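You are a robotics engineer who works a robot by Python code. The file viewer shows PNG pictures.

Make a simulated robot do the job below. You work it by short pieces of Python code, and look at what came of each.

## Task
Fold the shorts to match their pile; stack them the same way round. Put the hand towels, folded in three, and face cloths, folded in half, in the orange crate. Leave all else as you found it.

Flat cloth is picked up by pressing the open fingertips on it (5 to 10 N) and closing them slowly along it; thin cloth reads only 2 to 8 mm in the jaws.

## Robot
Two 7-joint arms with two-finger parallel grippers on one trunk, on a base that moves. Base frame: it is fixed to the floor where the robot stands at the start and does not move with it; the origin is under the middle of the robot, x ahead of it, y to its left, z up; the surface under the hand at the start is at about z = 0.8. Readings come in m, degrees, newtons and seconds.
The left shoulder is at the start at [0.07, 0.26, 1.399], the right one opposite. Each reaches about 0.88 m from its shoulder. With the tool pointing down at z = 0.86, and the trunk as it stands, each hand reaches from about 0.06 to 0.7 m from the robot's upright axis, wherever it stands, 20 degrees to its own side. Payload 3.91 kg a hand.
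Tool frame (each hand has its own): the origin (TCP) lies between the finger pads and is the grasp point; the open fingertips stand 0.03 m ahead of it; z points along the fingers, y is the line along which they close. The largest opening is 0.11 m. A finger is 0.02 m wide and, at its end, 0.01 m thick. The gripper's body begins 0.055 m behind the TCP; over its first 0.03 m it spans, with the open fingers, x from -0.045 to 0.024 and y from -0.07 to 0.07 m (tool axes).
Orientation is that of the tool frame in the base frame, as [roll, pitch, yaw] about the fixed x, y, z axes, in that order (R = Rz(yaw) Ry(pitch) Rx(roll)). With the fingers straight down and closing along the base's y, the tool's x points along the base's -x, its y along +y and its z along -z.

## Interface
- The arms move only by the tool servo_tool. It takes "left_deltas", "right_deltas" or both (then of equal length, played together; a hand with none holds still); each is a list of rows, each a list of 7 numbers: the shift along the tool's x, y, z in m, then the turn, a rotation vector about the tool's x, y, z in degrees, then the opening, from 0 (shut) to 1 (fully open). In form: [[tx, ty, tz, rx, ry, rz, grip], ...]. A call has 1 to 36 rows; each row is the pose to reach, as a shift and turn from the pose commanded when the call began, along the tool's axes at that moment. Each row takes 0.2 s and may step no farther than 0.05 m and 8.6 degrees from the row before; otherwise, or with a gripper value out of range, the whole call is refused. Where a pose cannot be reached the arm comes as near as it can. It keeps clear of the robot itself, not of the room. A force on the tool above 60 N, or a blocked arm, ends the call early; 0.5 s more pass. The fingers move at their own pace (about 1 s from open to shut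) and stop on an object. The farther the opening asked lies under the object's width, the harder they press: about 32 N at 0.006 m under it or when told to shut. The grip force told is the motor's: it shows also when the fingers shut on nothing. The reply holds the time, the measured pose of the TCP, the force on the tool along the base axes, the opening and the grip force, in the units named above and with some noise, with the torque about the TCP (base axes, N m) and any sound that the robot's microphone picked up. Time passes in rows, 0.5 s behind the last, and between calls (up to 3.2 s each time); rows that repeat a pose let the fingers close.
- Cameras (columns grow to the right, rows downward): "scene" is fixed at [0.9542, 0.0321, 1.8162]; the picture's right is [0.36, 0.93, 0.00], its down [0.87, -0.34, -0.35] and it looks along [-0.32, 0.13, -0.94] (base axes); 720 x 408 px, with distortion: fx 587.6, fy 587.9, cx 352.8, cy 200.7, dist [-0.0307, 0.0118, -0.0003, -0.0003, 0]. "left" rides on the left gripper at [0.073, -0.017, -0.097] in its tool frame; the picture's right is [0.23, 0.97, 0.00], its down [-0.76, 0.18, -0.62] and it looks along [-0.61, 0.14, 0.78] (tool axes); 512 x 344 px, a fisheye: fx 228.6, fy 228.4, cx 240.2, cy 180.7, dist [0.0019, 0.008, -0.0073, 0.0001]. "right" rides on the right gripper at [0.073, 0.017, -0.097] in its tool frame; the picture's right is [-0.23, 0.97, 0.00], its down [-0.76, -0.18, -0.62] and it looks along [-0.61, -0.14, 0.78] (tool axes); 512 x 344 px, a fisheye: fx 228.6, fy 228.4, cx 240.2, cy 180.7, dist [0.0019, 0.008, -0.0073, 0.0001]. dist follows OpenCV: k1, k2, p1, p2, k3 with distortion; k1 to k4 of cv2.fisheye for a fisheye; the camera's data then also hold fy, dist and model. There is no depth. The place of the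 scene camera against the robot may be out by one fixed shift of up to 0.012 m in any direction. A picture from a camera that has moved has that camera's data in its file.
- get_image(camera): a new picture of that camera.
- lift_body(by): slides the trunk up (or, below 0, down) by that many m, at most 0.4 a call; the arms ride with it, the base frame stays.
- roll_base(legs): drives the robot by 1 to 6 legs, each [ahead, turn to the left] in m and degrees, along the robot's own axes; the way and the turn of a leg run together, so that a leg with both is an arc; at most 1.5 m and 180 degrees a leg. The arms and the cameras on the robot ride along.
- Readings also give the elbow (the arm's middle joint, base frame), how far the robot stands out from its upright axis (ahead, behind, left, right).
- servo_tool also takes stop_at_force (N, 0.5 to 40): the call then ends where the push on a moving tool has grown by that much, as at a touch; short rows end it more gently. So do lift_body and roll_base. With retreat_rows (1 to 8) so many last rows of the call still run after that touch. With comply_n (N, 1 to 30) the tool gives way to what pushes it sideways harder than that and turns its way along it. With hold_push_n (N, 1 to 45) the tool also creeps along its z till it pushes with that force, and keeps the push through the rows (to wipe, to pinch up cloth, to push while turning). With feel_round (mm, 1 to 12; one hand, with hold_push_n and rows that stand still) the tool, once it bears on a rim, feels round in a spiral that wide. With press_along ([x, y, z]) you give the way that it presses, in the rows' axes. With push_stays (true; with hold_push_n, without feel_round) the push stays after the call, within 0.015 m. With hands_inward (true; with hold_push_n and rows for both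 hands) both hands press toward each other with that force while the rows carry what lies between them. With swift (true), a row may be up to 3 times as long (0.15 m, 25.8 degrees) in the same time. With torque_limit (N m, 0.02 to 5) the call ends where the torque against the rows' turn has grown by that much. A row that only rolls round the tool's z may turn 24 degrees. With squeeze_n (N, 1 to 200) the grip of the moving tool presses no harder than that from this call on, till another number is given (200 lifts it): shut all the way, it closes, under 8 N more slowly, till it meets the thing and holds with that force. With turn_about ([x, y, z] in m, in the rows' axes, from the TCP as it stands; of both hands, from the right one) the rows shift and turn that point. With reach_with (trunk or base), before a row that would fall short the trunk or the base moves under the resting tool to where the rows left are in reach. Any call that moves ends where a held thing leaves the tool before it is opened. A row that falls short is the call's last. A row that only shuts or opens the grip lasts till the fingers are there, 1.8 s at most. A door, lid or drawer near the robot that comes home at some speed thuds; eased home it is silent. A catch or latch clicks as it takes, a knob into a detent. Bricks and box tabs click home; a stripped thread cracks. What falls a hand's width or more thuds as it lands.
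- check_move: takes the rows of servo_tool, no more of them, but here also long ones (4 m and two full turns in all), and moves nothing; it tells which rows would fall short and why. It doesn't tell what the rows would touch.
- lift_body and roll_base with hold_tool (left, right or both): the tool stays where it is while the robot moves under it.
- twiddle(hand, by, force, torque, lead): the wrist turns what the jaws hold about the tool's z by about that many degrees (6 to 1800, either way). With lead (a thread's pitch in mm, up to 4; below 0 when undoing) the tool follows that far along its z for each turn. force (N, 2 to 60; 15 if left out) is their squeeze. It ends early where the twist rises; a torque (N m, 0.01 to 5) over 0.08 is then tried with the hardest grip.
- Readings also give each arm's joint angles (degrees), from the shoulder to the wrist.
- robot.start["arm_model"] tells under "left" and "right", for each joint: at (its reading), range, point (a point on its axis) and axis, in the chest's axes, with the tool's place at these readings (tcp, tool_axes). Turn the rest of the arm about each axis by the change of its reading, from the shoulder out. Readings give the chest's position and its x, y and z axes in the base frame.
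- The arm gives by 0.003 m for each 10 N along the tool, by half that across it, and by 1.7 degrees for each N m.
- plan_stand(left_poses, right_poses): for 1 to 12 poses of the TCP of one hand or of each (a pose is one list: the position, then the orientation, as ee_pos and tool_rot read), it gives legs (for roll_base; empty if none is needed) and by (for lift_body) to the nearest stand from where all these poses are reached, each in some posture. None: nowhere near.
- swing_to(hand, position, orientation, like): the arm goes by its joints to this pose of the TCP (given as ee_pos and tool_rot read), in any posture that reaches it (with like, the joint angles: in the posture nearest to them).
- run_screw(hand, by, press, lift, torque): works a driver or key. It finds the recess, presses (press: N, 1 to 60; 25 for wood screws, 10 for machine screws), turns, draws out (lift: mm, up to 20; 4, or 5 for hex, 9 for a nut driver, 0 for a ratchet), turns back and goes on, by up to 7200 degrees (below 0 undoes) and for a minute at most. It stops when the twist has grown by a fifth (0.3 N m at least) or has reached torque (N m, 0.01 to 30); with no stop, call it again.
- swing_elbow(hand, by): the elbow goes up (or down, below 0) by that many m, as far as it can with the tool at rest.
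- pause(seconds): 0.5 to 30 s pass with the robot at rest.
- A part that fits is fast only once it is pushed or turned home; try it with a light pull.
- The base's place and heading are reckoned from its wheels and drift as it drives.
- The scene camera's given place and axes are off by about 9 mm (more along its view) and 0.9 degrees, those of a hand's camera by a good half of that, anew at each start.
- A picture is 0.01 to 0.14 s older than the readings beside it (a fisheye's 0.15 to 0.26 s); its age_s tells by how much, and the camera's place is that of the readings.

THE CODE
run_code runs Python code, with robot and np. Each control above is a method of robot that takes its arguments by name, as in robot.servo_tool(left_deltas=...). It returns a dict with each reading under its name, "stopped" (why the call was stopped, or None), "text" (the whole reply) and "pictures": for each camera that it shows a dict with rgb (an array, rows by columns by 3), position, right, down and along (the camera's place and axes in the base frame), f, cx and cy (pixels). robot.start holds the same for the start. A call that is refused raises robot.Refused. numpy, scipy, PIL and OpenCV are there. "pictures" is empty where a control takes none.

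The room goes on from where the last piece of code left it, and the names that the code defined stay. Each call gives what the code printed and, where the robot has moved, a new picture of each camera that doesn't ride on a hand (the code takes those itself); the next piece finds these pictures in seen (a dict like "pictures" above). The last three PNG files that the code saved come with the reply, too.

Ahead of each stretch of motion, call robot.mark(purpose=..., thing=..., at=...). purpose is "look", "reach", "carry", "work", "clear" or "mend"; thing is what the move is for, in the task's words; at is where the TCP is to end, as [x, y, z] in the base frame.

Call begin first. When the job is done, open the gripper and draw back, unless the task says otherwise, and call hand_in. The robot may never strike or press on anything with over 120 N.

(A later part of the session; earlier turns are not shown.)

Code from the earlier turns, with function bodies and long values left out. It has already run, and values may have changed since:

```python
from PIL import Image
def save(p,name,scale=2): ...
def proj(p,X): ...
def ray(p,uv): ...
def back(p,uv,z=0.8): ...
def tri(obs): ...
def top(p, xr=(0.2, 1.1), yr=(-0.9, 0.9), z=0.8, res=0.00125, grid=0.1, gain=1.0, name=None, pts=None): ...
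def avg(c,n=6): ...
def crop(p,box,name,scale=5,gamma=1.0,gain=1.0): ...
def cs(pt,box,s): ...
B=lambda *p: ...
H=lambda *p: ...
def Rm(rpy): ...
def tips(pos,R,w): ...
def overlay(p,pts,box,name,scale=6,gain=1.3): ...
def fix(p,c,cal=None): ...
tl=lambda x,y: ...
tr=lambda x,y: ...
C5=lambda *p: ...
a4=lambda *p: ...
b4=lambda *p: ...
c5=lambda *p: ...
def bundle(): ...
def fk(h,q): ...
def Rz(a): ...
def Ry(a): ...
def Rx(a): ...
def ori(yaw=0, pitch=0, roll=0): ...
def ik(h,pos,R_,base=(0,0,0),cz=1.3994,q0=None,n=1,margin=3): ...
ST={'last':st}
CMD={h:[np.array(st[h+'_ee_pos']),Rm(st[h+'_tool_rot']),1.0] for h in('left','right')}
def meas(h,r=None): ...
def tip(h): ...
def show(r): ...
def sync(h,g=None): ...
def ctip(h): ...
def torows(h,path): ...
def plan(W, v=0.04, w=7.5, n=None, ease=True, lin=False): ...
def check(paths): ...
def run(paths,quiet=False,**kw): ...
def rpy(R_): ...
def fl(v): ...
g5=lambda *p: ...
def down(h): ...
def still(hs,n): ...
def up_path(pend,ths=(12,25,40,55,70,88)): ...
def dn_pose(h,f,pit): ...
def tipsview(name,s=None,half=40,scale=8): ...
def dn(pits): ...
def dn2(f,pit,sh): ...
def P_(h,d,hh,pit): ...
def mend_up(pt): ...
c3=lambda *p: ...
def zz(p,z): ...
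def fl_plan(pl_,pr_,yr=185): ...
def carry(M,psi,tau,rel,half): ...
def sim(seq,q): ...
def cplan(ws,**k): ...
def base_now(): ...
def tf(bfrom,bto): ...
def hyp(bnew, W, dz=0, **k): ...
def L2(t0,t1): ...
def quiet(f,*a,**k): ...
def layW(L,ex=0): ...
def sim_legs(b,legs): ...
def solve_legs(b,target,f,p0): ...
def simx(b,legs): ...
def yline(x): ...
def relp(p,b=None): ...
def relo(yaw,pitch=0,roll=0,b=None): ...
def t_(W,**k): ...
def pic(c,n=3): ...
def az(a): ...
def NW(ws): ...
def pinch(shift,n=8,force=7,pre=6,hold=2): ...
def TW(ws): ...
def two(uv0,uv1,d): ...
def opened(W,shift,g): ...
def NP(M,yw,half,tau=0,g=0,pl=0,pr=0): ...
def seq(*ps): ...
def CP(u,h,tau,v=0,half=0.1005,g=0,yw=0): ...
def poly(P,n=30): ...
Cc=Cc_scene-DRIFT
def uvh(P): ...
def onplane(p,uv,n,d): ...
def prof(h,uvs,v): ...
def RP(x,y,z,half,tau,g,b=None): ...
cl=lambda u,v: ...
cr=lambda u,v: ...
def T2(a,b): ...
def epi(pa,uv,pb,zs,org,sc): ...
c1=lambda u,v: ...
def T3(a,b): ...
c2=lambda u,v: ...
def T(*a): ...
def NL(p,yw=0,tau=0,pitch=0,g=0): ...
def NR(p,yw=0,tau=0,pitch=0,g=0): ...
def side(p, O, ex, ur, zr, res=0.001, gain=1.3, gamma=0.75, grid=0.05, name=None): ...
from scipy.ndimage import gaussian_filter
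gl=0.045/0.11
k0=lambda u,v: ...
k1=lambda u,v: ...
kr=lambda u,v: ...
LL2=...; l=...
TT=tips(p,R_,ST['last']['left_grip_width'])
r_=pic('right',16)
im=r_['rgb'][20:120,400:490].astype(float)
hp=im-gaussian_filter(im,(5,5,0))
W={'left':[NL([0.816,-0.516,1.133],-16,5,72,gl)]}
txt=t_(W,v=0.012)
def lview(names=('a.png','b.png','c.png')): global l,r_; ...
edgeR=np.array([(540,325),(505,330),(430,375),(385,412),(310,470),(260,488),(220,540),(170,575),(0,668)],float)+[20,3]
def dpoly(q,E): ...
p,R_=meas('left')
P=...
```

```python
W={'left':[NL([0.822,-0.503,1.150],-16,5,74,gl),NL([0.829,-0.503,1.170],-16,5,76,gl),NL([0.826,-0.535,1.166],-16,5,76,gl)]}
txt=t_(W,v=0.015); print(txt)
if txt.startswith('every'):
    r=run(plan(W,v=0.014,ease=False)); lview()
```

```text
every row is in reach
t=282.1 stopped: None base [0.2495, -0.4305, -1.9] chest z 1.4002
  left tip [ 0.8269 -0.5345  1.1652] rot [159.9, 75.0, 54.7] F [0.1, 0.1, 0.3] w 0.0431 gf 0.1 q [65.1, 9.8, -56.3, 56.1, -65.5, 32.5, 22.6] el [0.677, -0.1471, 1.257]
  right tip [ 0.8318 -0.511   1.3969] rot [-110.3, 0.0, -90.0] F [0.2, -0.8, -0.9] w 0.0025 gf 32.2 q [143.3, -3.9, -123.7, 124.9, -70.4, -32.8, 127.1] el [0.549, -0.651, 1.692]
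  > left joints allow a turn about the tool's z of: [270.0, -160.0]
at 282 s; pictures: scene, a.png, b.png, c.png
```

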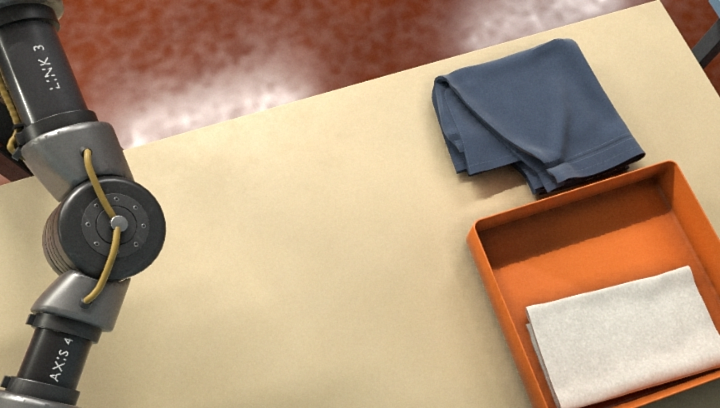

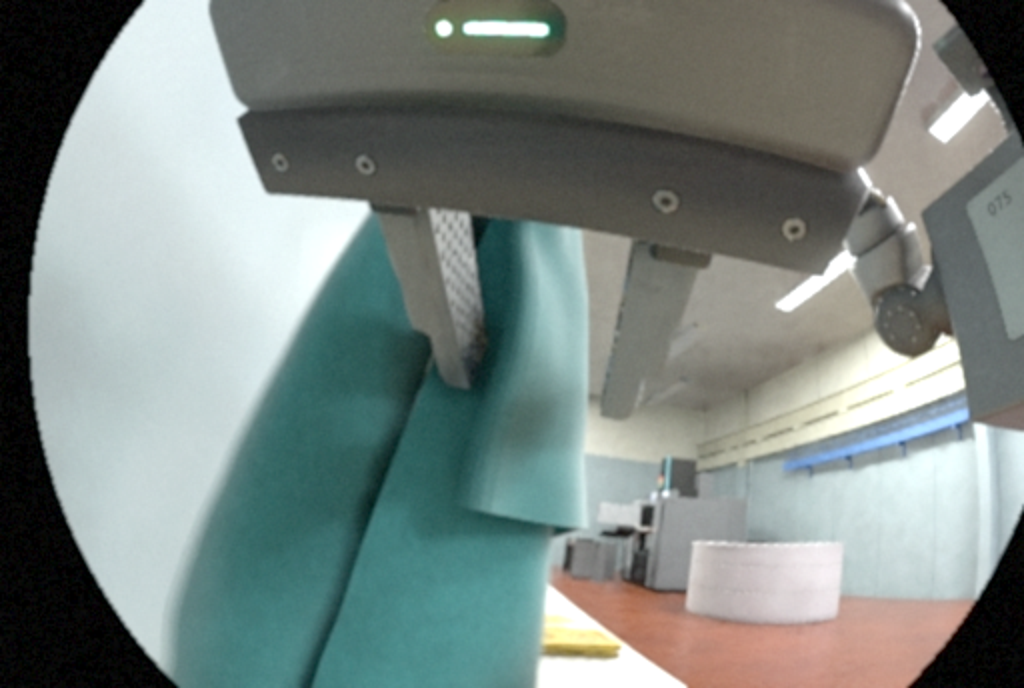

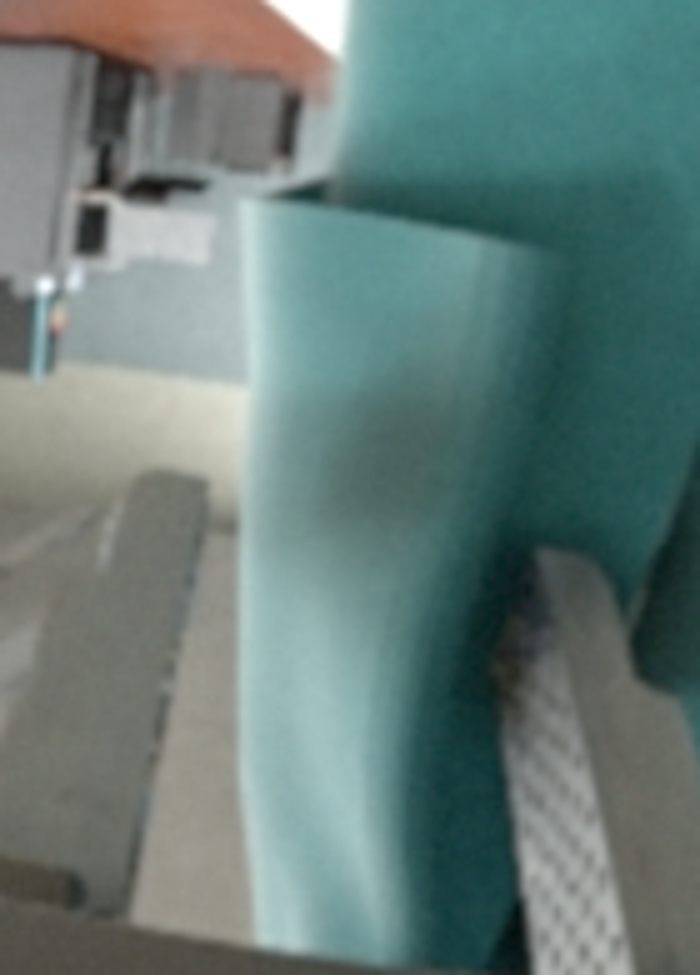

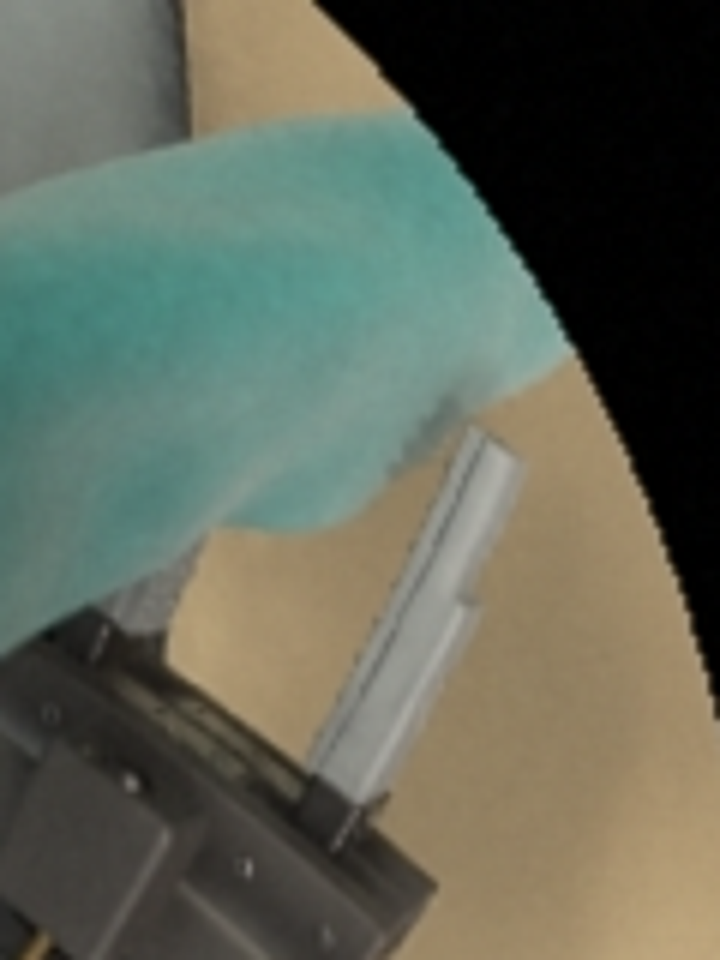

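```python
W={'left':[NL([0.823,-0.540,1.148],-14,5,74,gl),NL([0.820,-0.547,1.131],-12,5,72,gl)]}
txt=t_(W,v=0.015); print(txt)
if txt.startswith('every'):
    r=run(plan(W,v=0.012,ease=False)); lview()
```

```text
every row is in reach
t=286.9 stopped: None base [0.2495, -0.4305, -1.9] chest z 1.4002
  left tip [ 0.8204 -0.5465  1.1312] rot [163.9, 71.4, 62.9] F [0.0, 0.0, -0.1] w 0.0431 gf 0.0 q [60.0, 10.4, -54.4, 62.8, -61.7, 22.2, 26.2] el [0.663, -0.142, 1.228]
  right tip [ 0.8319 -0.5114  1.3969] rot [-110.3, 0.0, -90.0] F [0.1, -0.8, -1.1] w 0.0025 gf 31.8 q [143.3, -3.9, -123.7, 124.9, -70.4, -32.8, 127.1] el [0.549, -0.651, 1.692]
  > left joints allow a turn about the tool's z of: [270.0, -160.0]
at 287 s; pictures: scene, a.png, b.png, c.png
```

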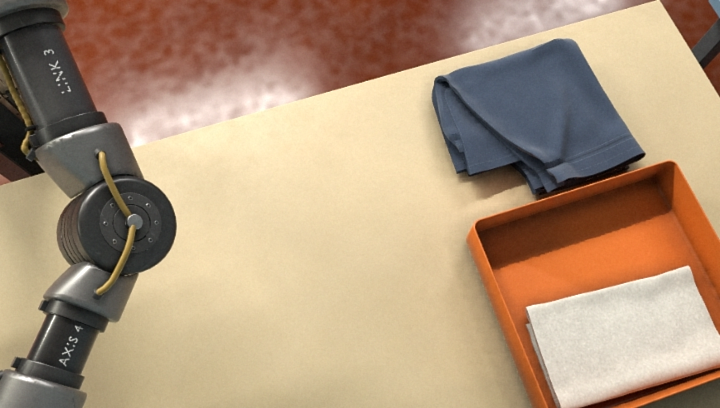

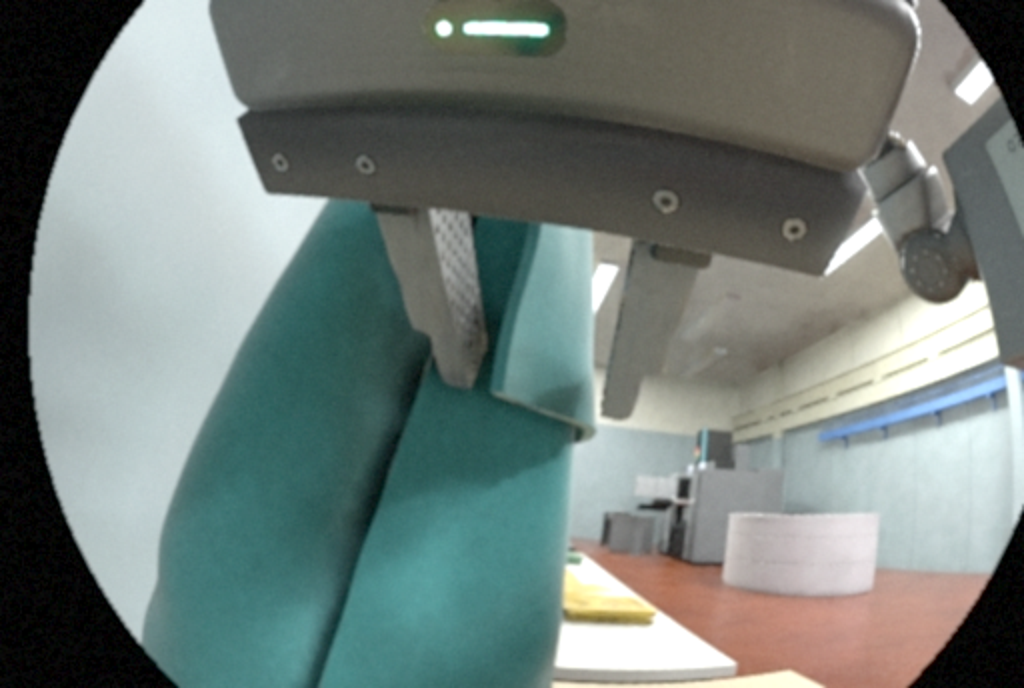

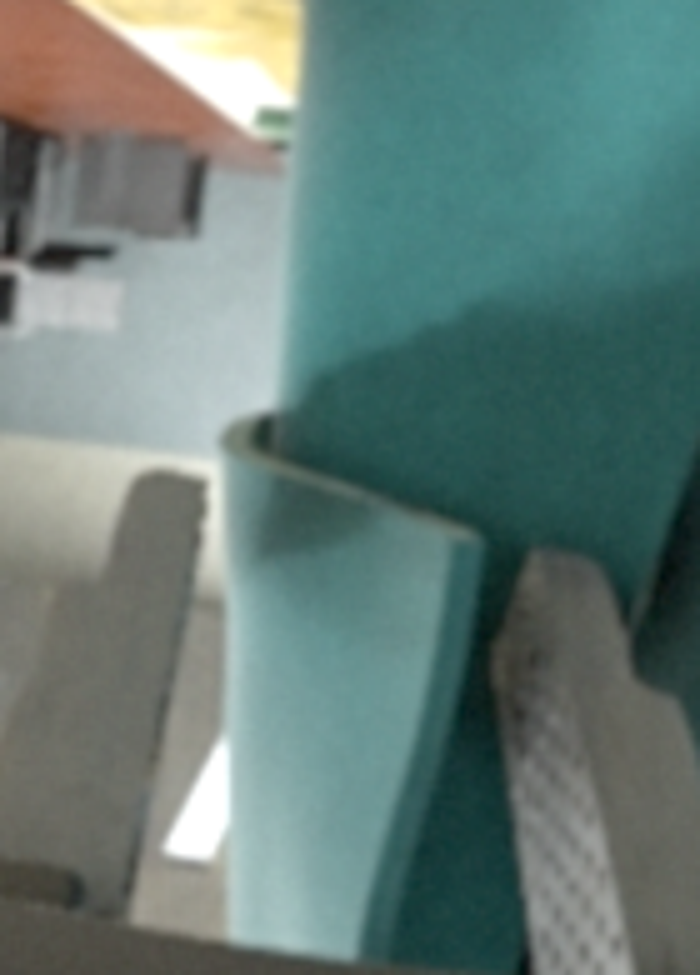

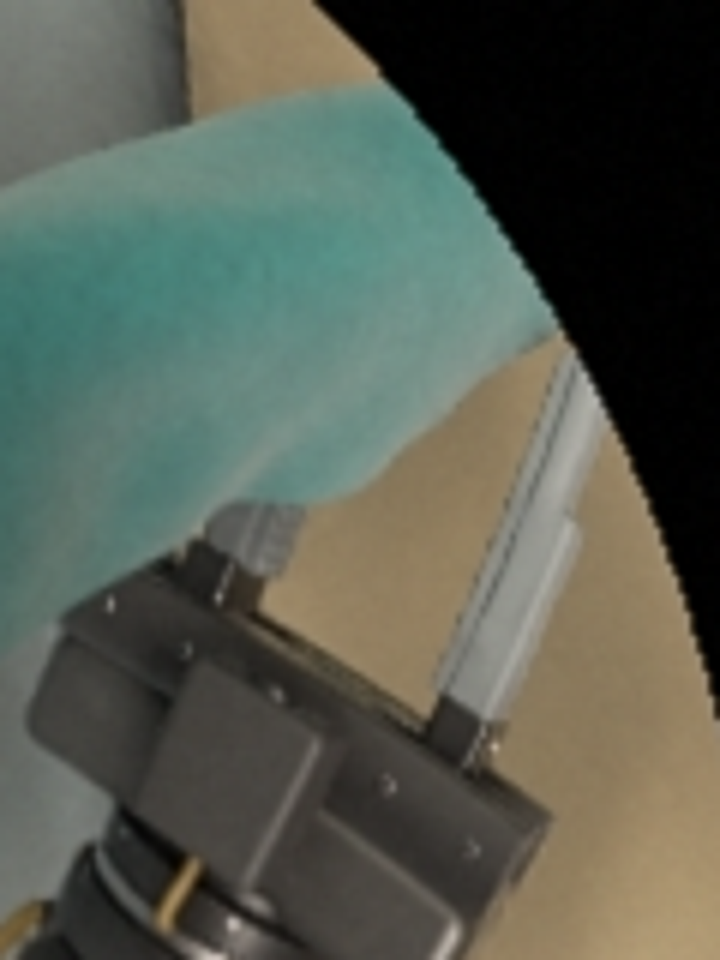

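```python
t0=ctip('left'); R_=CMD['left'][1]
pa={'left':[(t0+R_[:,2]*0.003*min(k,3)/3-R_[:,1]*0.004*min(k,4)/4,R_,max(0,gl*(1-k/4))) for k in range(1,7)]}
r=run(pa); lview()
```

```text
t=289.6 stopped: None base [0.2495, -0.4305, -1.9] chest z 1.4002
  left tip [ 0.8164 -0.5489  1.1288] rot [164.2, 71.4, 63.2] F [-0.1, -0.3, 0.0] w 0.0051 gf 9.4 q [59.3, 10.3, -54.2, 63.7, -61.4, 21.4, 26.6] el [0.661, -0.142, 1.224]
  right tip [ 0.8318 -0.5112  1.3969] rot [-110.3, 0.0, -90.0] F [-0.2, -0.7, -1.2] w 0.0025 gf 32.8 q [143.3, -3.9, -123.6, 124.9, -70.4, -32.8, 127.1] el [0.549, -0.651, 1.691]
  > left joints allow a turn about the tool's z of: [260.0, -160.0]
at 290 s; pictures: scene, a.png, b.png, c.png
```

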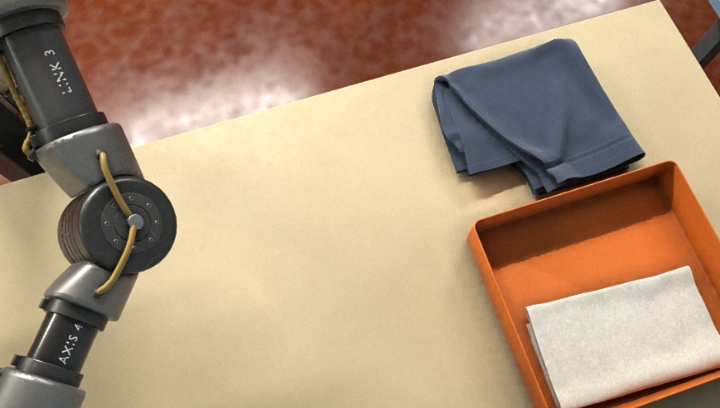

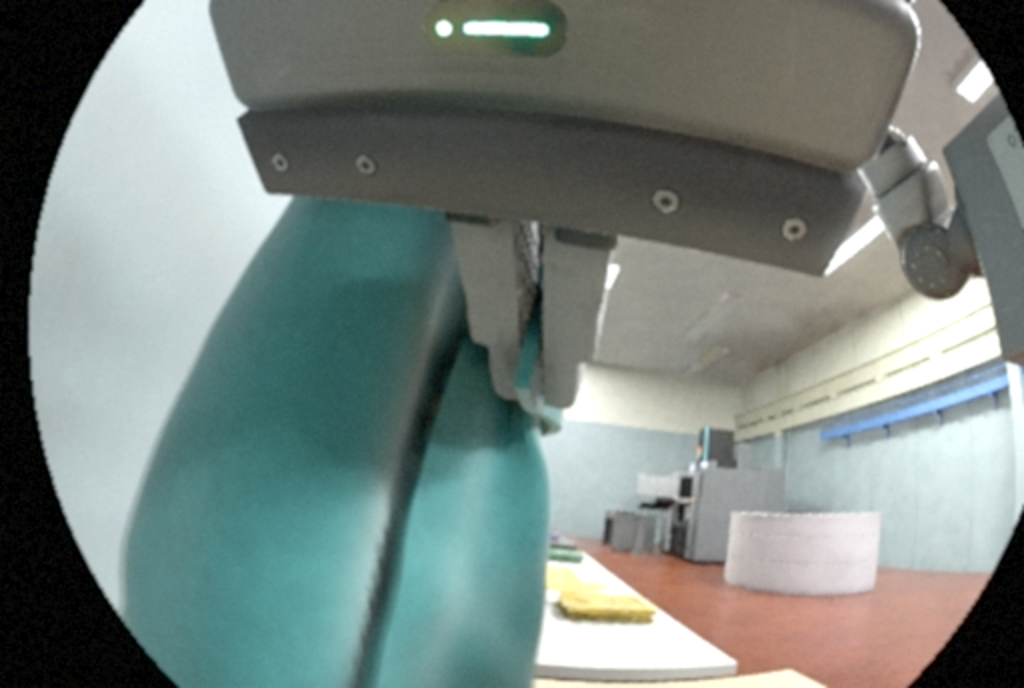

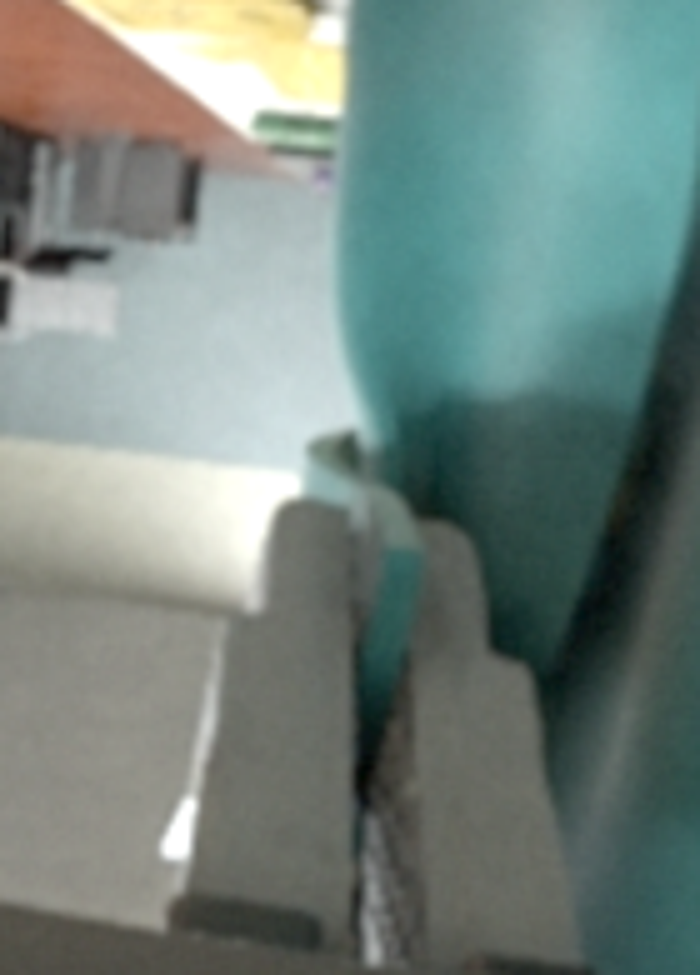

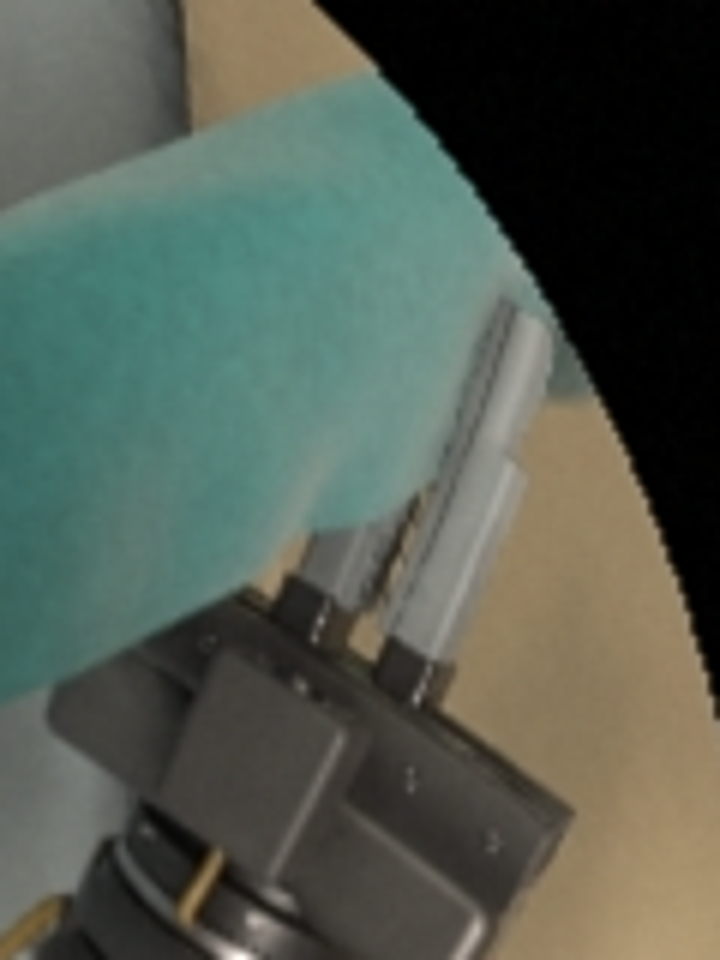

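```python
CMD['left'][2]=0
W={'left':[NL([0.785,-0.52,1.134],-6,8,70,0),NL([0.775,-0.47,1.140],-2,12,66,0)]}
txt=t_(W,v=0.015); print(txt)
if txt.startswith('every'):
    robot.mark(purpose='work',thing='hand towel (teal)',at=[0.80,-0.25,1.33])
    r=run(plan(W,v=0.018,ease=False)); lview(); save(r_,'c.png',2)
```

```text
every row is in reach
t=294.1 stopped: None base [0.2495, -0.4305, -1.9] chest z 1.4002
  left tip [ 0.7753 -0.4696  1.1401] rot [152.3, 63.6, 62.8] F [0.3, -1.1, 0.8] w 0.005 gf 8.5 q [47.7, 25.7, -45.2, 99.4, -58.1, 1.0, 39.9] el [0.605, -0.039, 1.18]
  right tip [ 0.8313 -0.5111  1.3968] rot [-110.4, 0.0, -90.0] F [-0.6, -0.1, -1.8] w 0.0026 gf 32.5 q [143.4, -3.8, -123.6, 125.0, -70.4, -32.7, 127.1] el [0.548, -0.651, 1.692]
  > left joints allow a turn about the tool's z of: [230.0, -140.0]
at 294 s; pictures: scene, a.png, b.png, c.png
```

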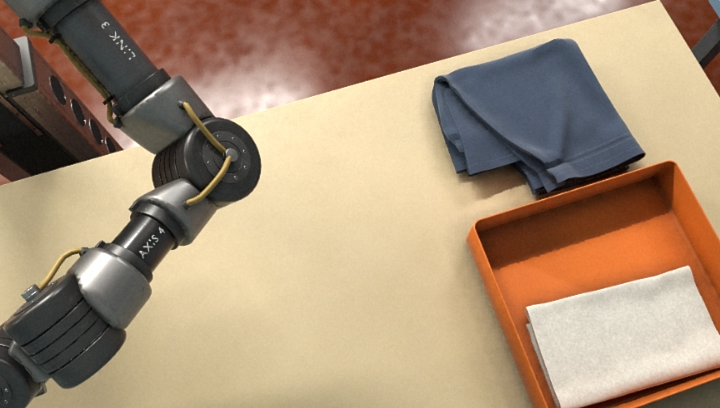

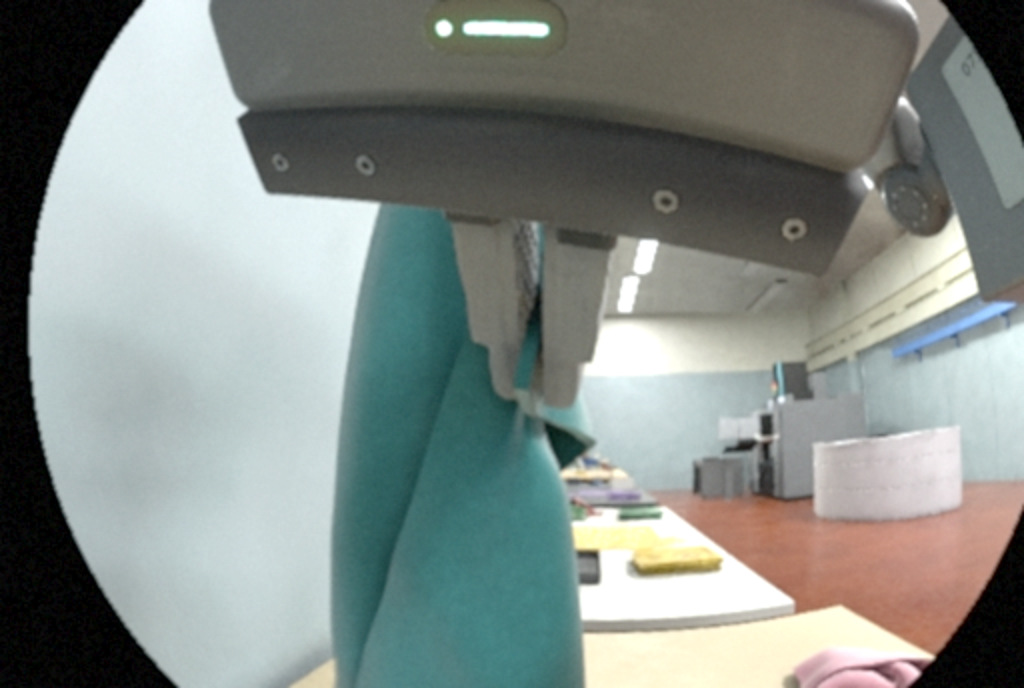

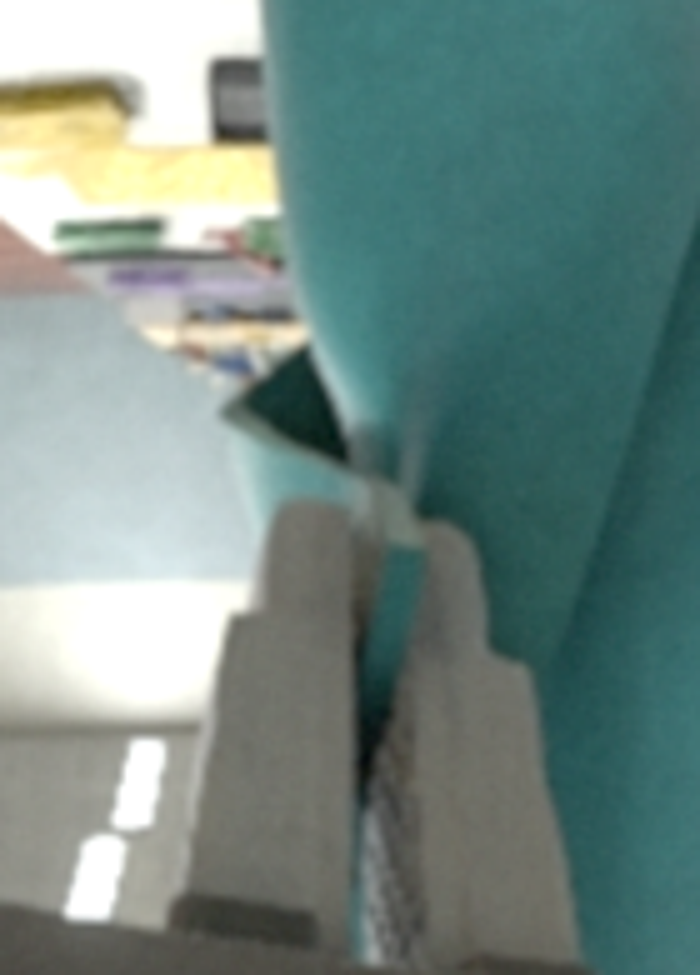

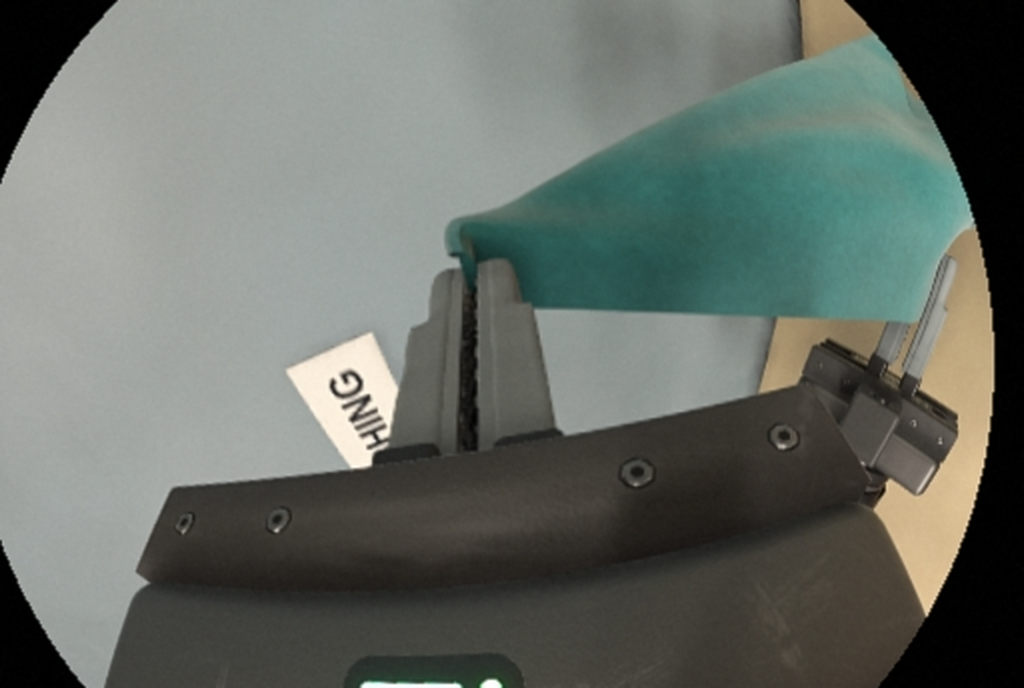

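```python
robot.mark(purpose='mend',thing='hand towel (teal)',at=[0.765,-0.52,1.15])
gl=0.016/0.11
W={'left':[NL([0.762,-0.515,1.141],0,8,69,0),NL([0.758,-0.548,1.143],4,5,72,0)]}
txt=t_(W,v=0.015); print(txt)
if txt.startswith('every'):
    pa=plan(W,v=0.018,ease=False); t0,R_,_=pa['left'][-1]; pa['left']+=[(t0+[-0.001*k,0,0],R_,gl) for k in range(1,4)]
    r=run(pa); lview()
```

```text
every row is in reach
t=296.3 stopped: None base [0.2495, -0.4305, -1.9] chest z 1.4002
  left tip [ 0.7554 -0.5485  1.1426] rot [164.5, 71.3, 79.1] F [-0.3, -0.3, 0.3] w 0.016 gf 0.0 q [43.0, 16.6, -45.8, 100.0, -51.8, -7.7, 45.9] el [0.596, -0.096, 1.145]
  right tip [ 0.8315 -0.5117  1.3971] rot [-110.3, 0.0, -90.0] F [-0.1, -0.7, -1.2] w 0.0025 gf 31.7 q [143.4, -3.9, -123.6, 125.0, -70.4, -32.8, 127.1] el [0.548, -0.651, 1.692]
  > left joints allow a turn about the tool's z of: [240.0, -130.0]
at 297 s; pictures: scene, a.png, b.png, c.png
```

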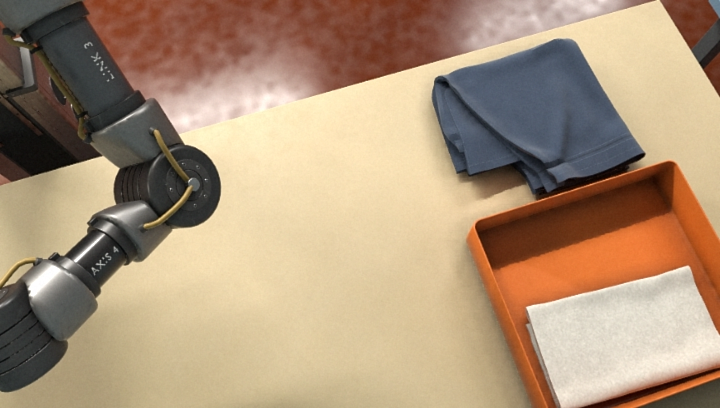

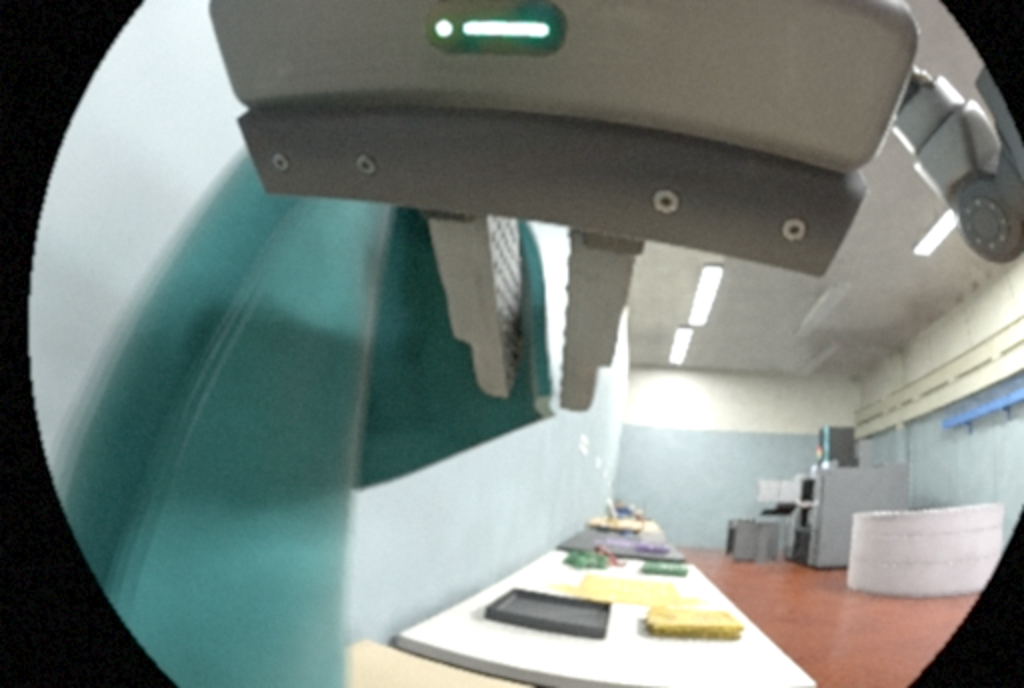

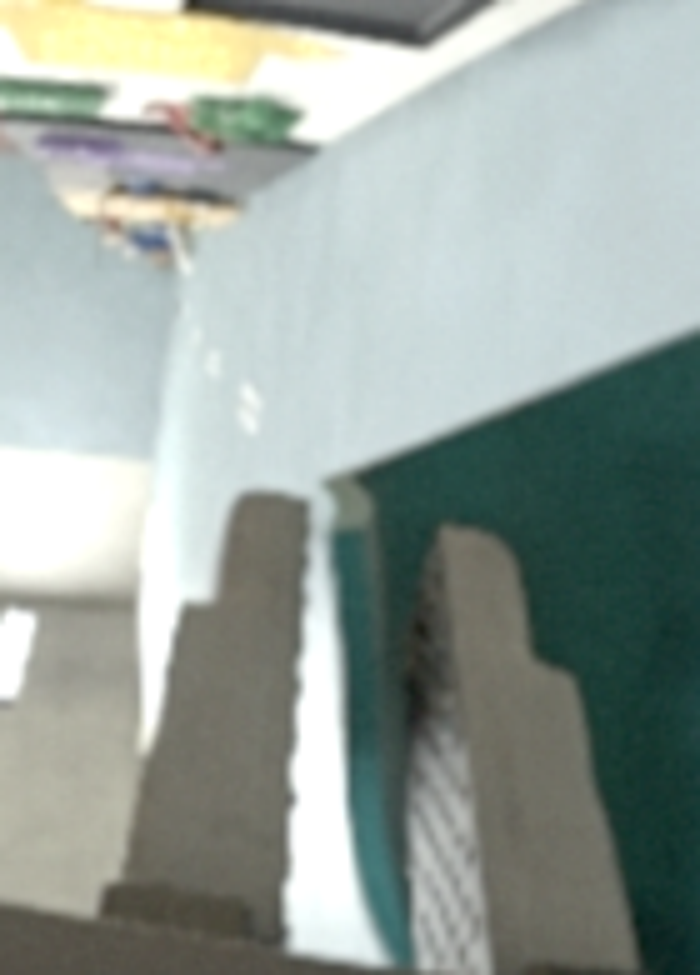

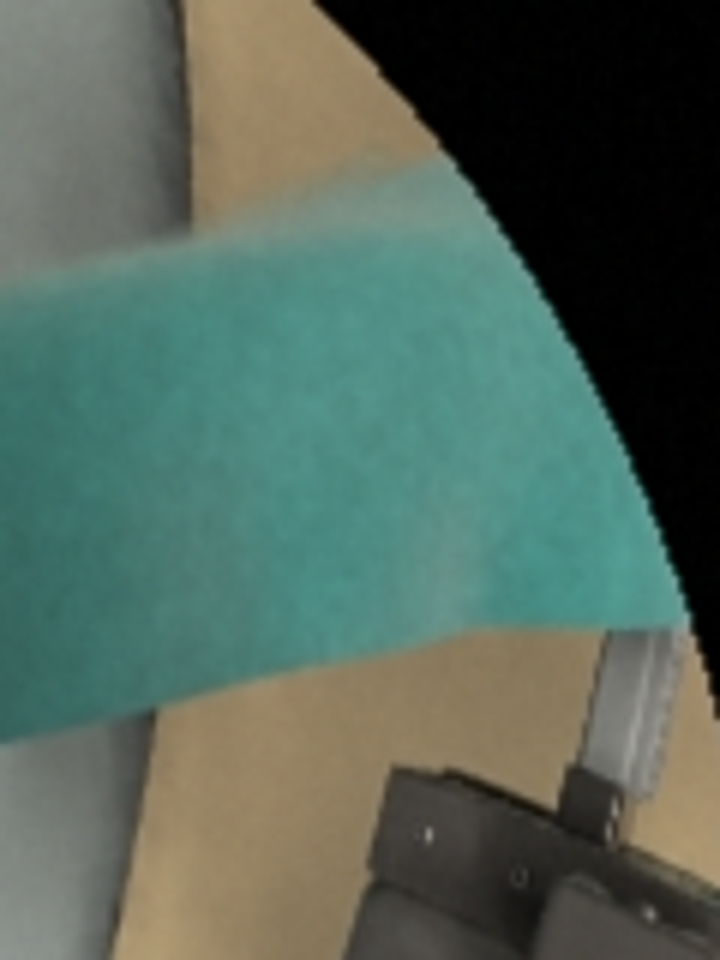

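```python
t0=ctip('left'); R_=CMD['left'][1]
pa={'left':[(t0+R_[:,2]*0.002+[0,0,-0.002],R_,0)]*3}
r=run(pa); lview(); save(r_,'c.png',2)
```

```text
t=301.1 stopped: None base [0.2495, -0.4305, -1.9] chest z 1.4002
  left tip [ 0.7557 -0.5501  1.1396] rot [164.6, 71.3, 79.4] F [-0.2, -0.4, 0.3] w 0.0031 gf 30.8 q [42.7, 16.4, -46.0, 99.7, -51.4, -7.9, 45.5] el [0.595, -0.098, 1.144]
  right tip [ 0.8315 -0.5114  1.3971] rot [-110.3, 0.0, -90.0] F [-0.2, -0.7, -1.4] w 0.0025 gf 32.0 q [143.4, -3.9, -123.6, 125.0, -70.4, -32.8, 127.1] el [0.548, -0.651, 1.692]
  > left joints allow a turn about the tool's z of: [240.0, -130.0]
at 301 s; pictures: scene, a.png, b.png, c.png
```

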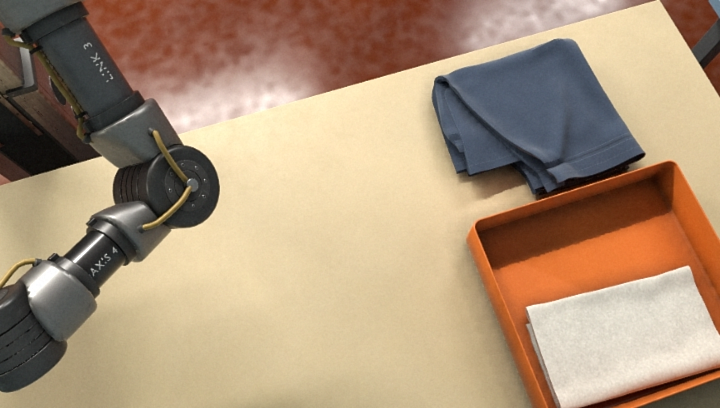

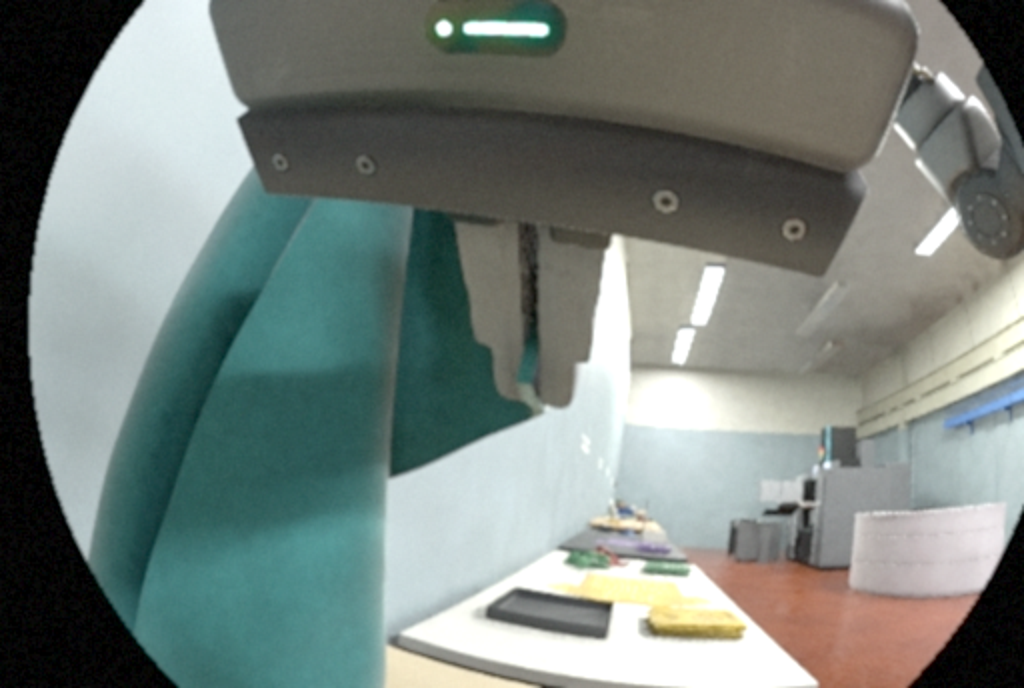

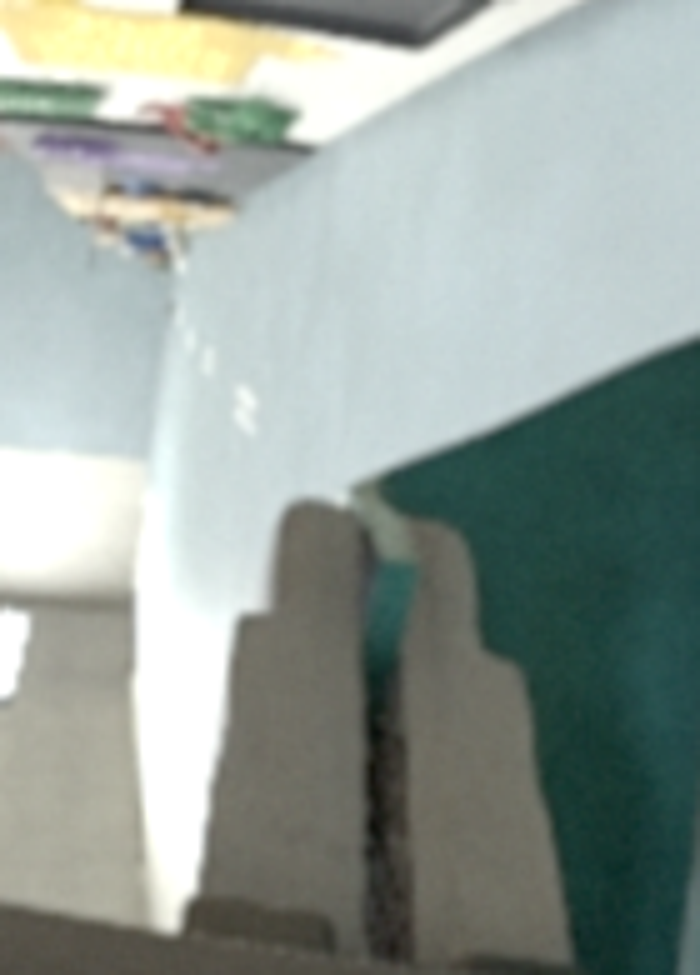

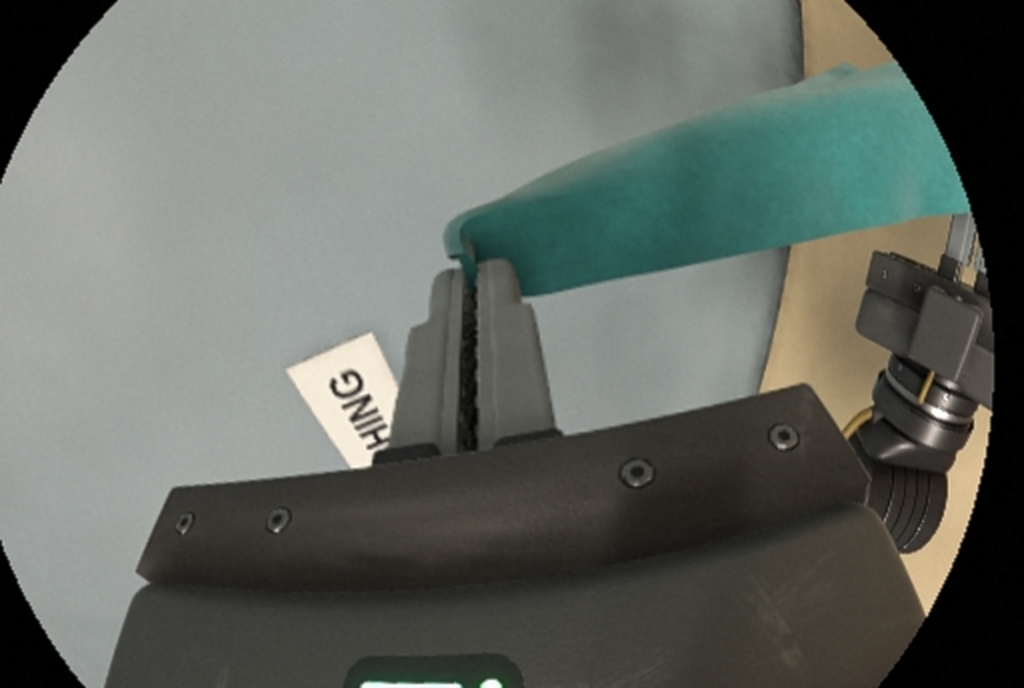

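```python
CMD['left'][2]=0
Rr=[(0.835,-0.515,1.39),(0.845,-0.515,1.38),(0.865,-0.51,1.37),(0.89,-0.505,1.365)]
dirs=[(-0.25,0.25,-0.93),(-0.15,0.66,-0.73),(-0.05,0.92,-0.38),(0,1,0)]
taus=[15,32,50,62]; pis=[62,42,22,8]; pr=[8,18,28,36]; tr=[69,67,64,62]
W={'right':[NR(p,0,t,q) for p,t,q in zip(Rr,tr,pr)],'left':[NL(np.array(p)+0.262*np.array(d)/np.linalg.norm(d),0,t,q) for p,d,t,q in zip(Rr,dirs,taus,pis)]}
txt=t_(W,v=0.035); print(txt)
pa=plan(W,v=0.035); print([round(float(np.linalg.norm(a[0]-b[0])),3) for a,b in zip(pa['left'],pa['right'])])
if txt.startswith('every'):
    robot.mark(purpose='work',thing='hand towel (teal)',at=[0.865,-0.24,1.38])
    r=run(pa)
    l=pic('left',2); r_=pic('right',2); save(l,'b.png',2); save(r_,'c.png',2)
```

```text
every row is in reach
[0.27, 0.265, 0.262, 0.262, 0.262, 0.261, 0.262, 0.263, 0.263, 0.263, 0.262, 0.261, 0.261, 0.262, 0.262]
t=307.4 stopped: None base [0.2495, -0.4305, -1.9] chest z 1.4001
  left tip [ 0.891  -0.2424  1.3649] rot [117.8, 3.6, 83.1] F [0.4, -5.2, -0.4] w 0.003 gf 30.7 q [111.0, 39.8, -89.0, 122.8, -77.1, -38.9, 76.7] el [0.623, 0.034, 1.512]
  right tip [ 0.8914 -0.5049  1.3635] rot [-112.8, 16.1, -56.9] F [-1.4, 4.7, -0.2] w 0.0025 gf 32.3 q [117.5, 34.7, -114.4, 113.6, -17.7, -23.3, 48.9] el [0.599, -0.896, 1.54]
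  > left joints allow a turn about the tool's z of: [250.0, -90.0]
  > right joints allow a turn about the tool's z of: [130.0, -230.0]
at 308 s; pictures: scene, b.png, c.png
```

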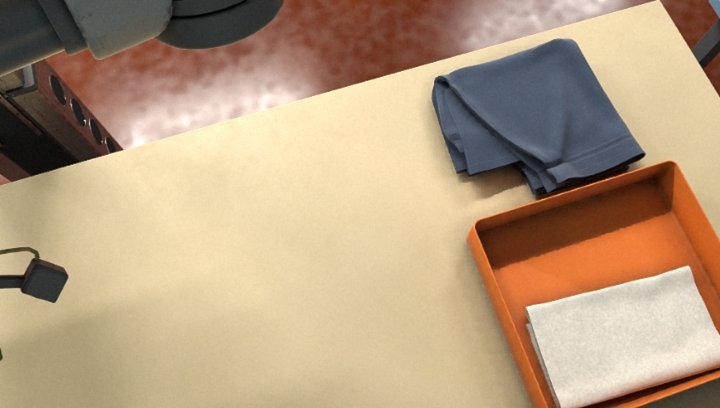

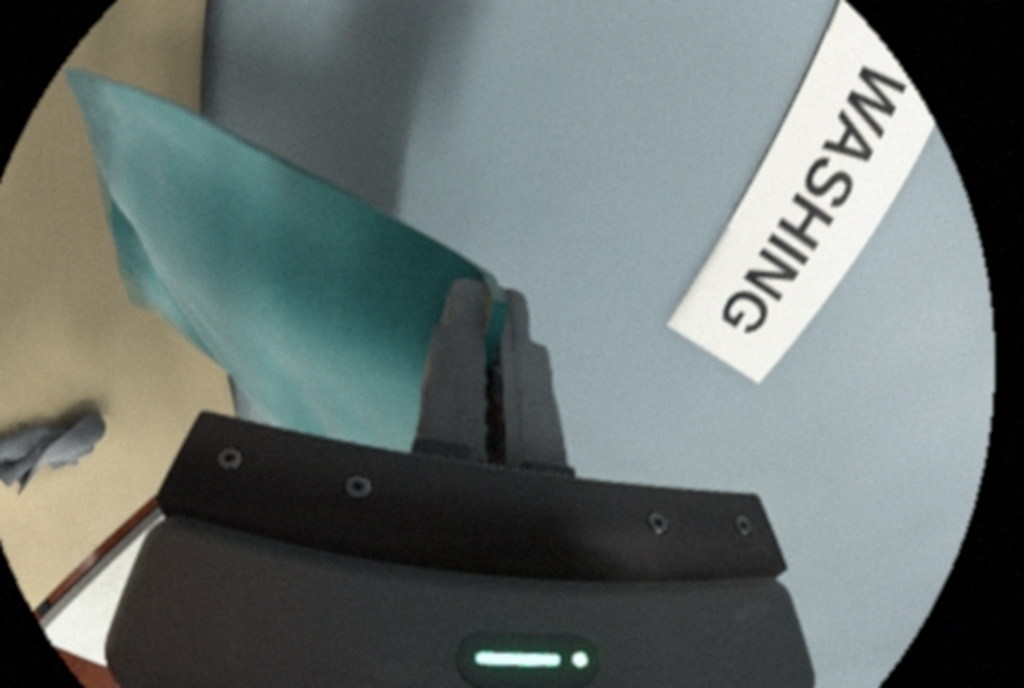

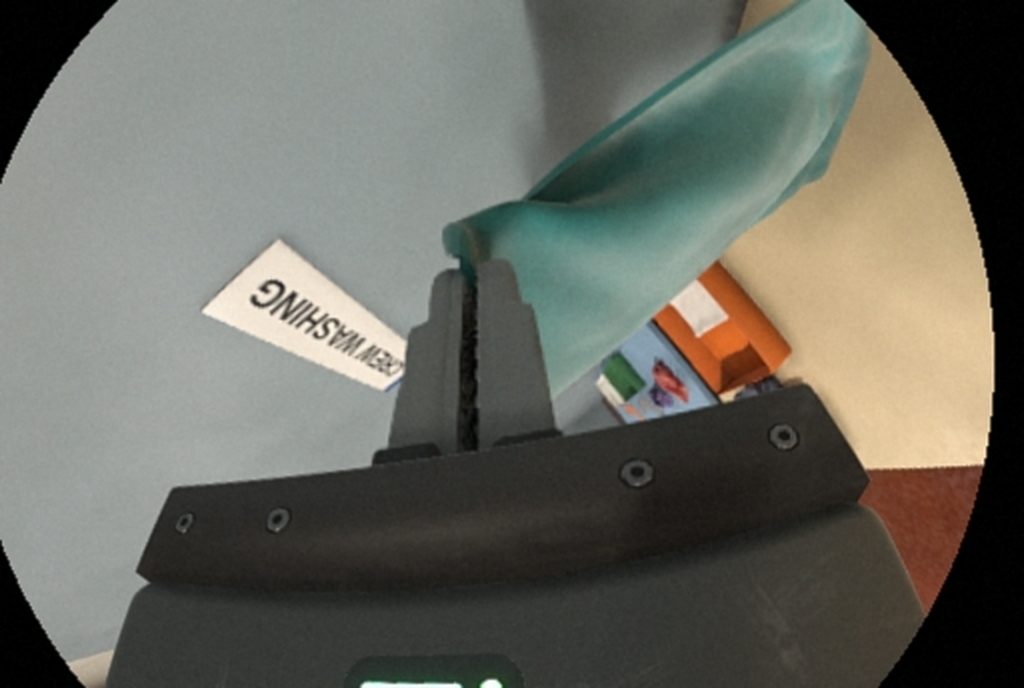

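```python
l=pic('left',10); r_=pic('right',10)
crop(l,(10,10,270,240),'a.png',4,0.8,1.2); crop(r_,(210,0,460,220),'b.png',4,0.8,1.1)
a=side(l,(0.91,0),(0,-1),(0.15,0.6),(0.78,1.42),0.0008,1.1); b=side(r_,(0.91,0),(0,-1),(0.15,0.6),(0.78,1.42),0.0008,1.1)
Image.fromarray(np.hstack([a,b])).save('c.png'); print(l['position'],r_['position'])
```

```text
[ 0.7756508  -0.14663747  1.40289682] [ 0.8308218  -0.63532128  1.37461933]
at 311 s; pictures: a.png, b.png, c.png
```

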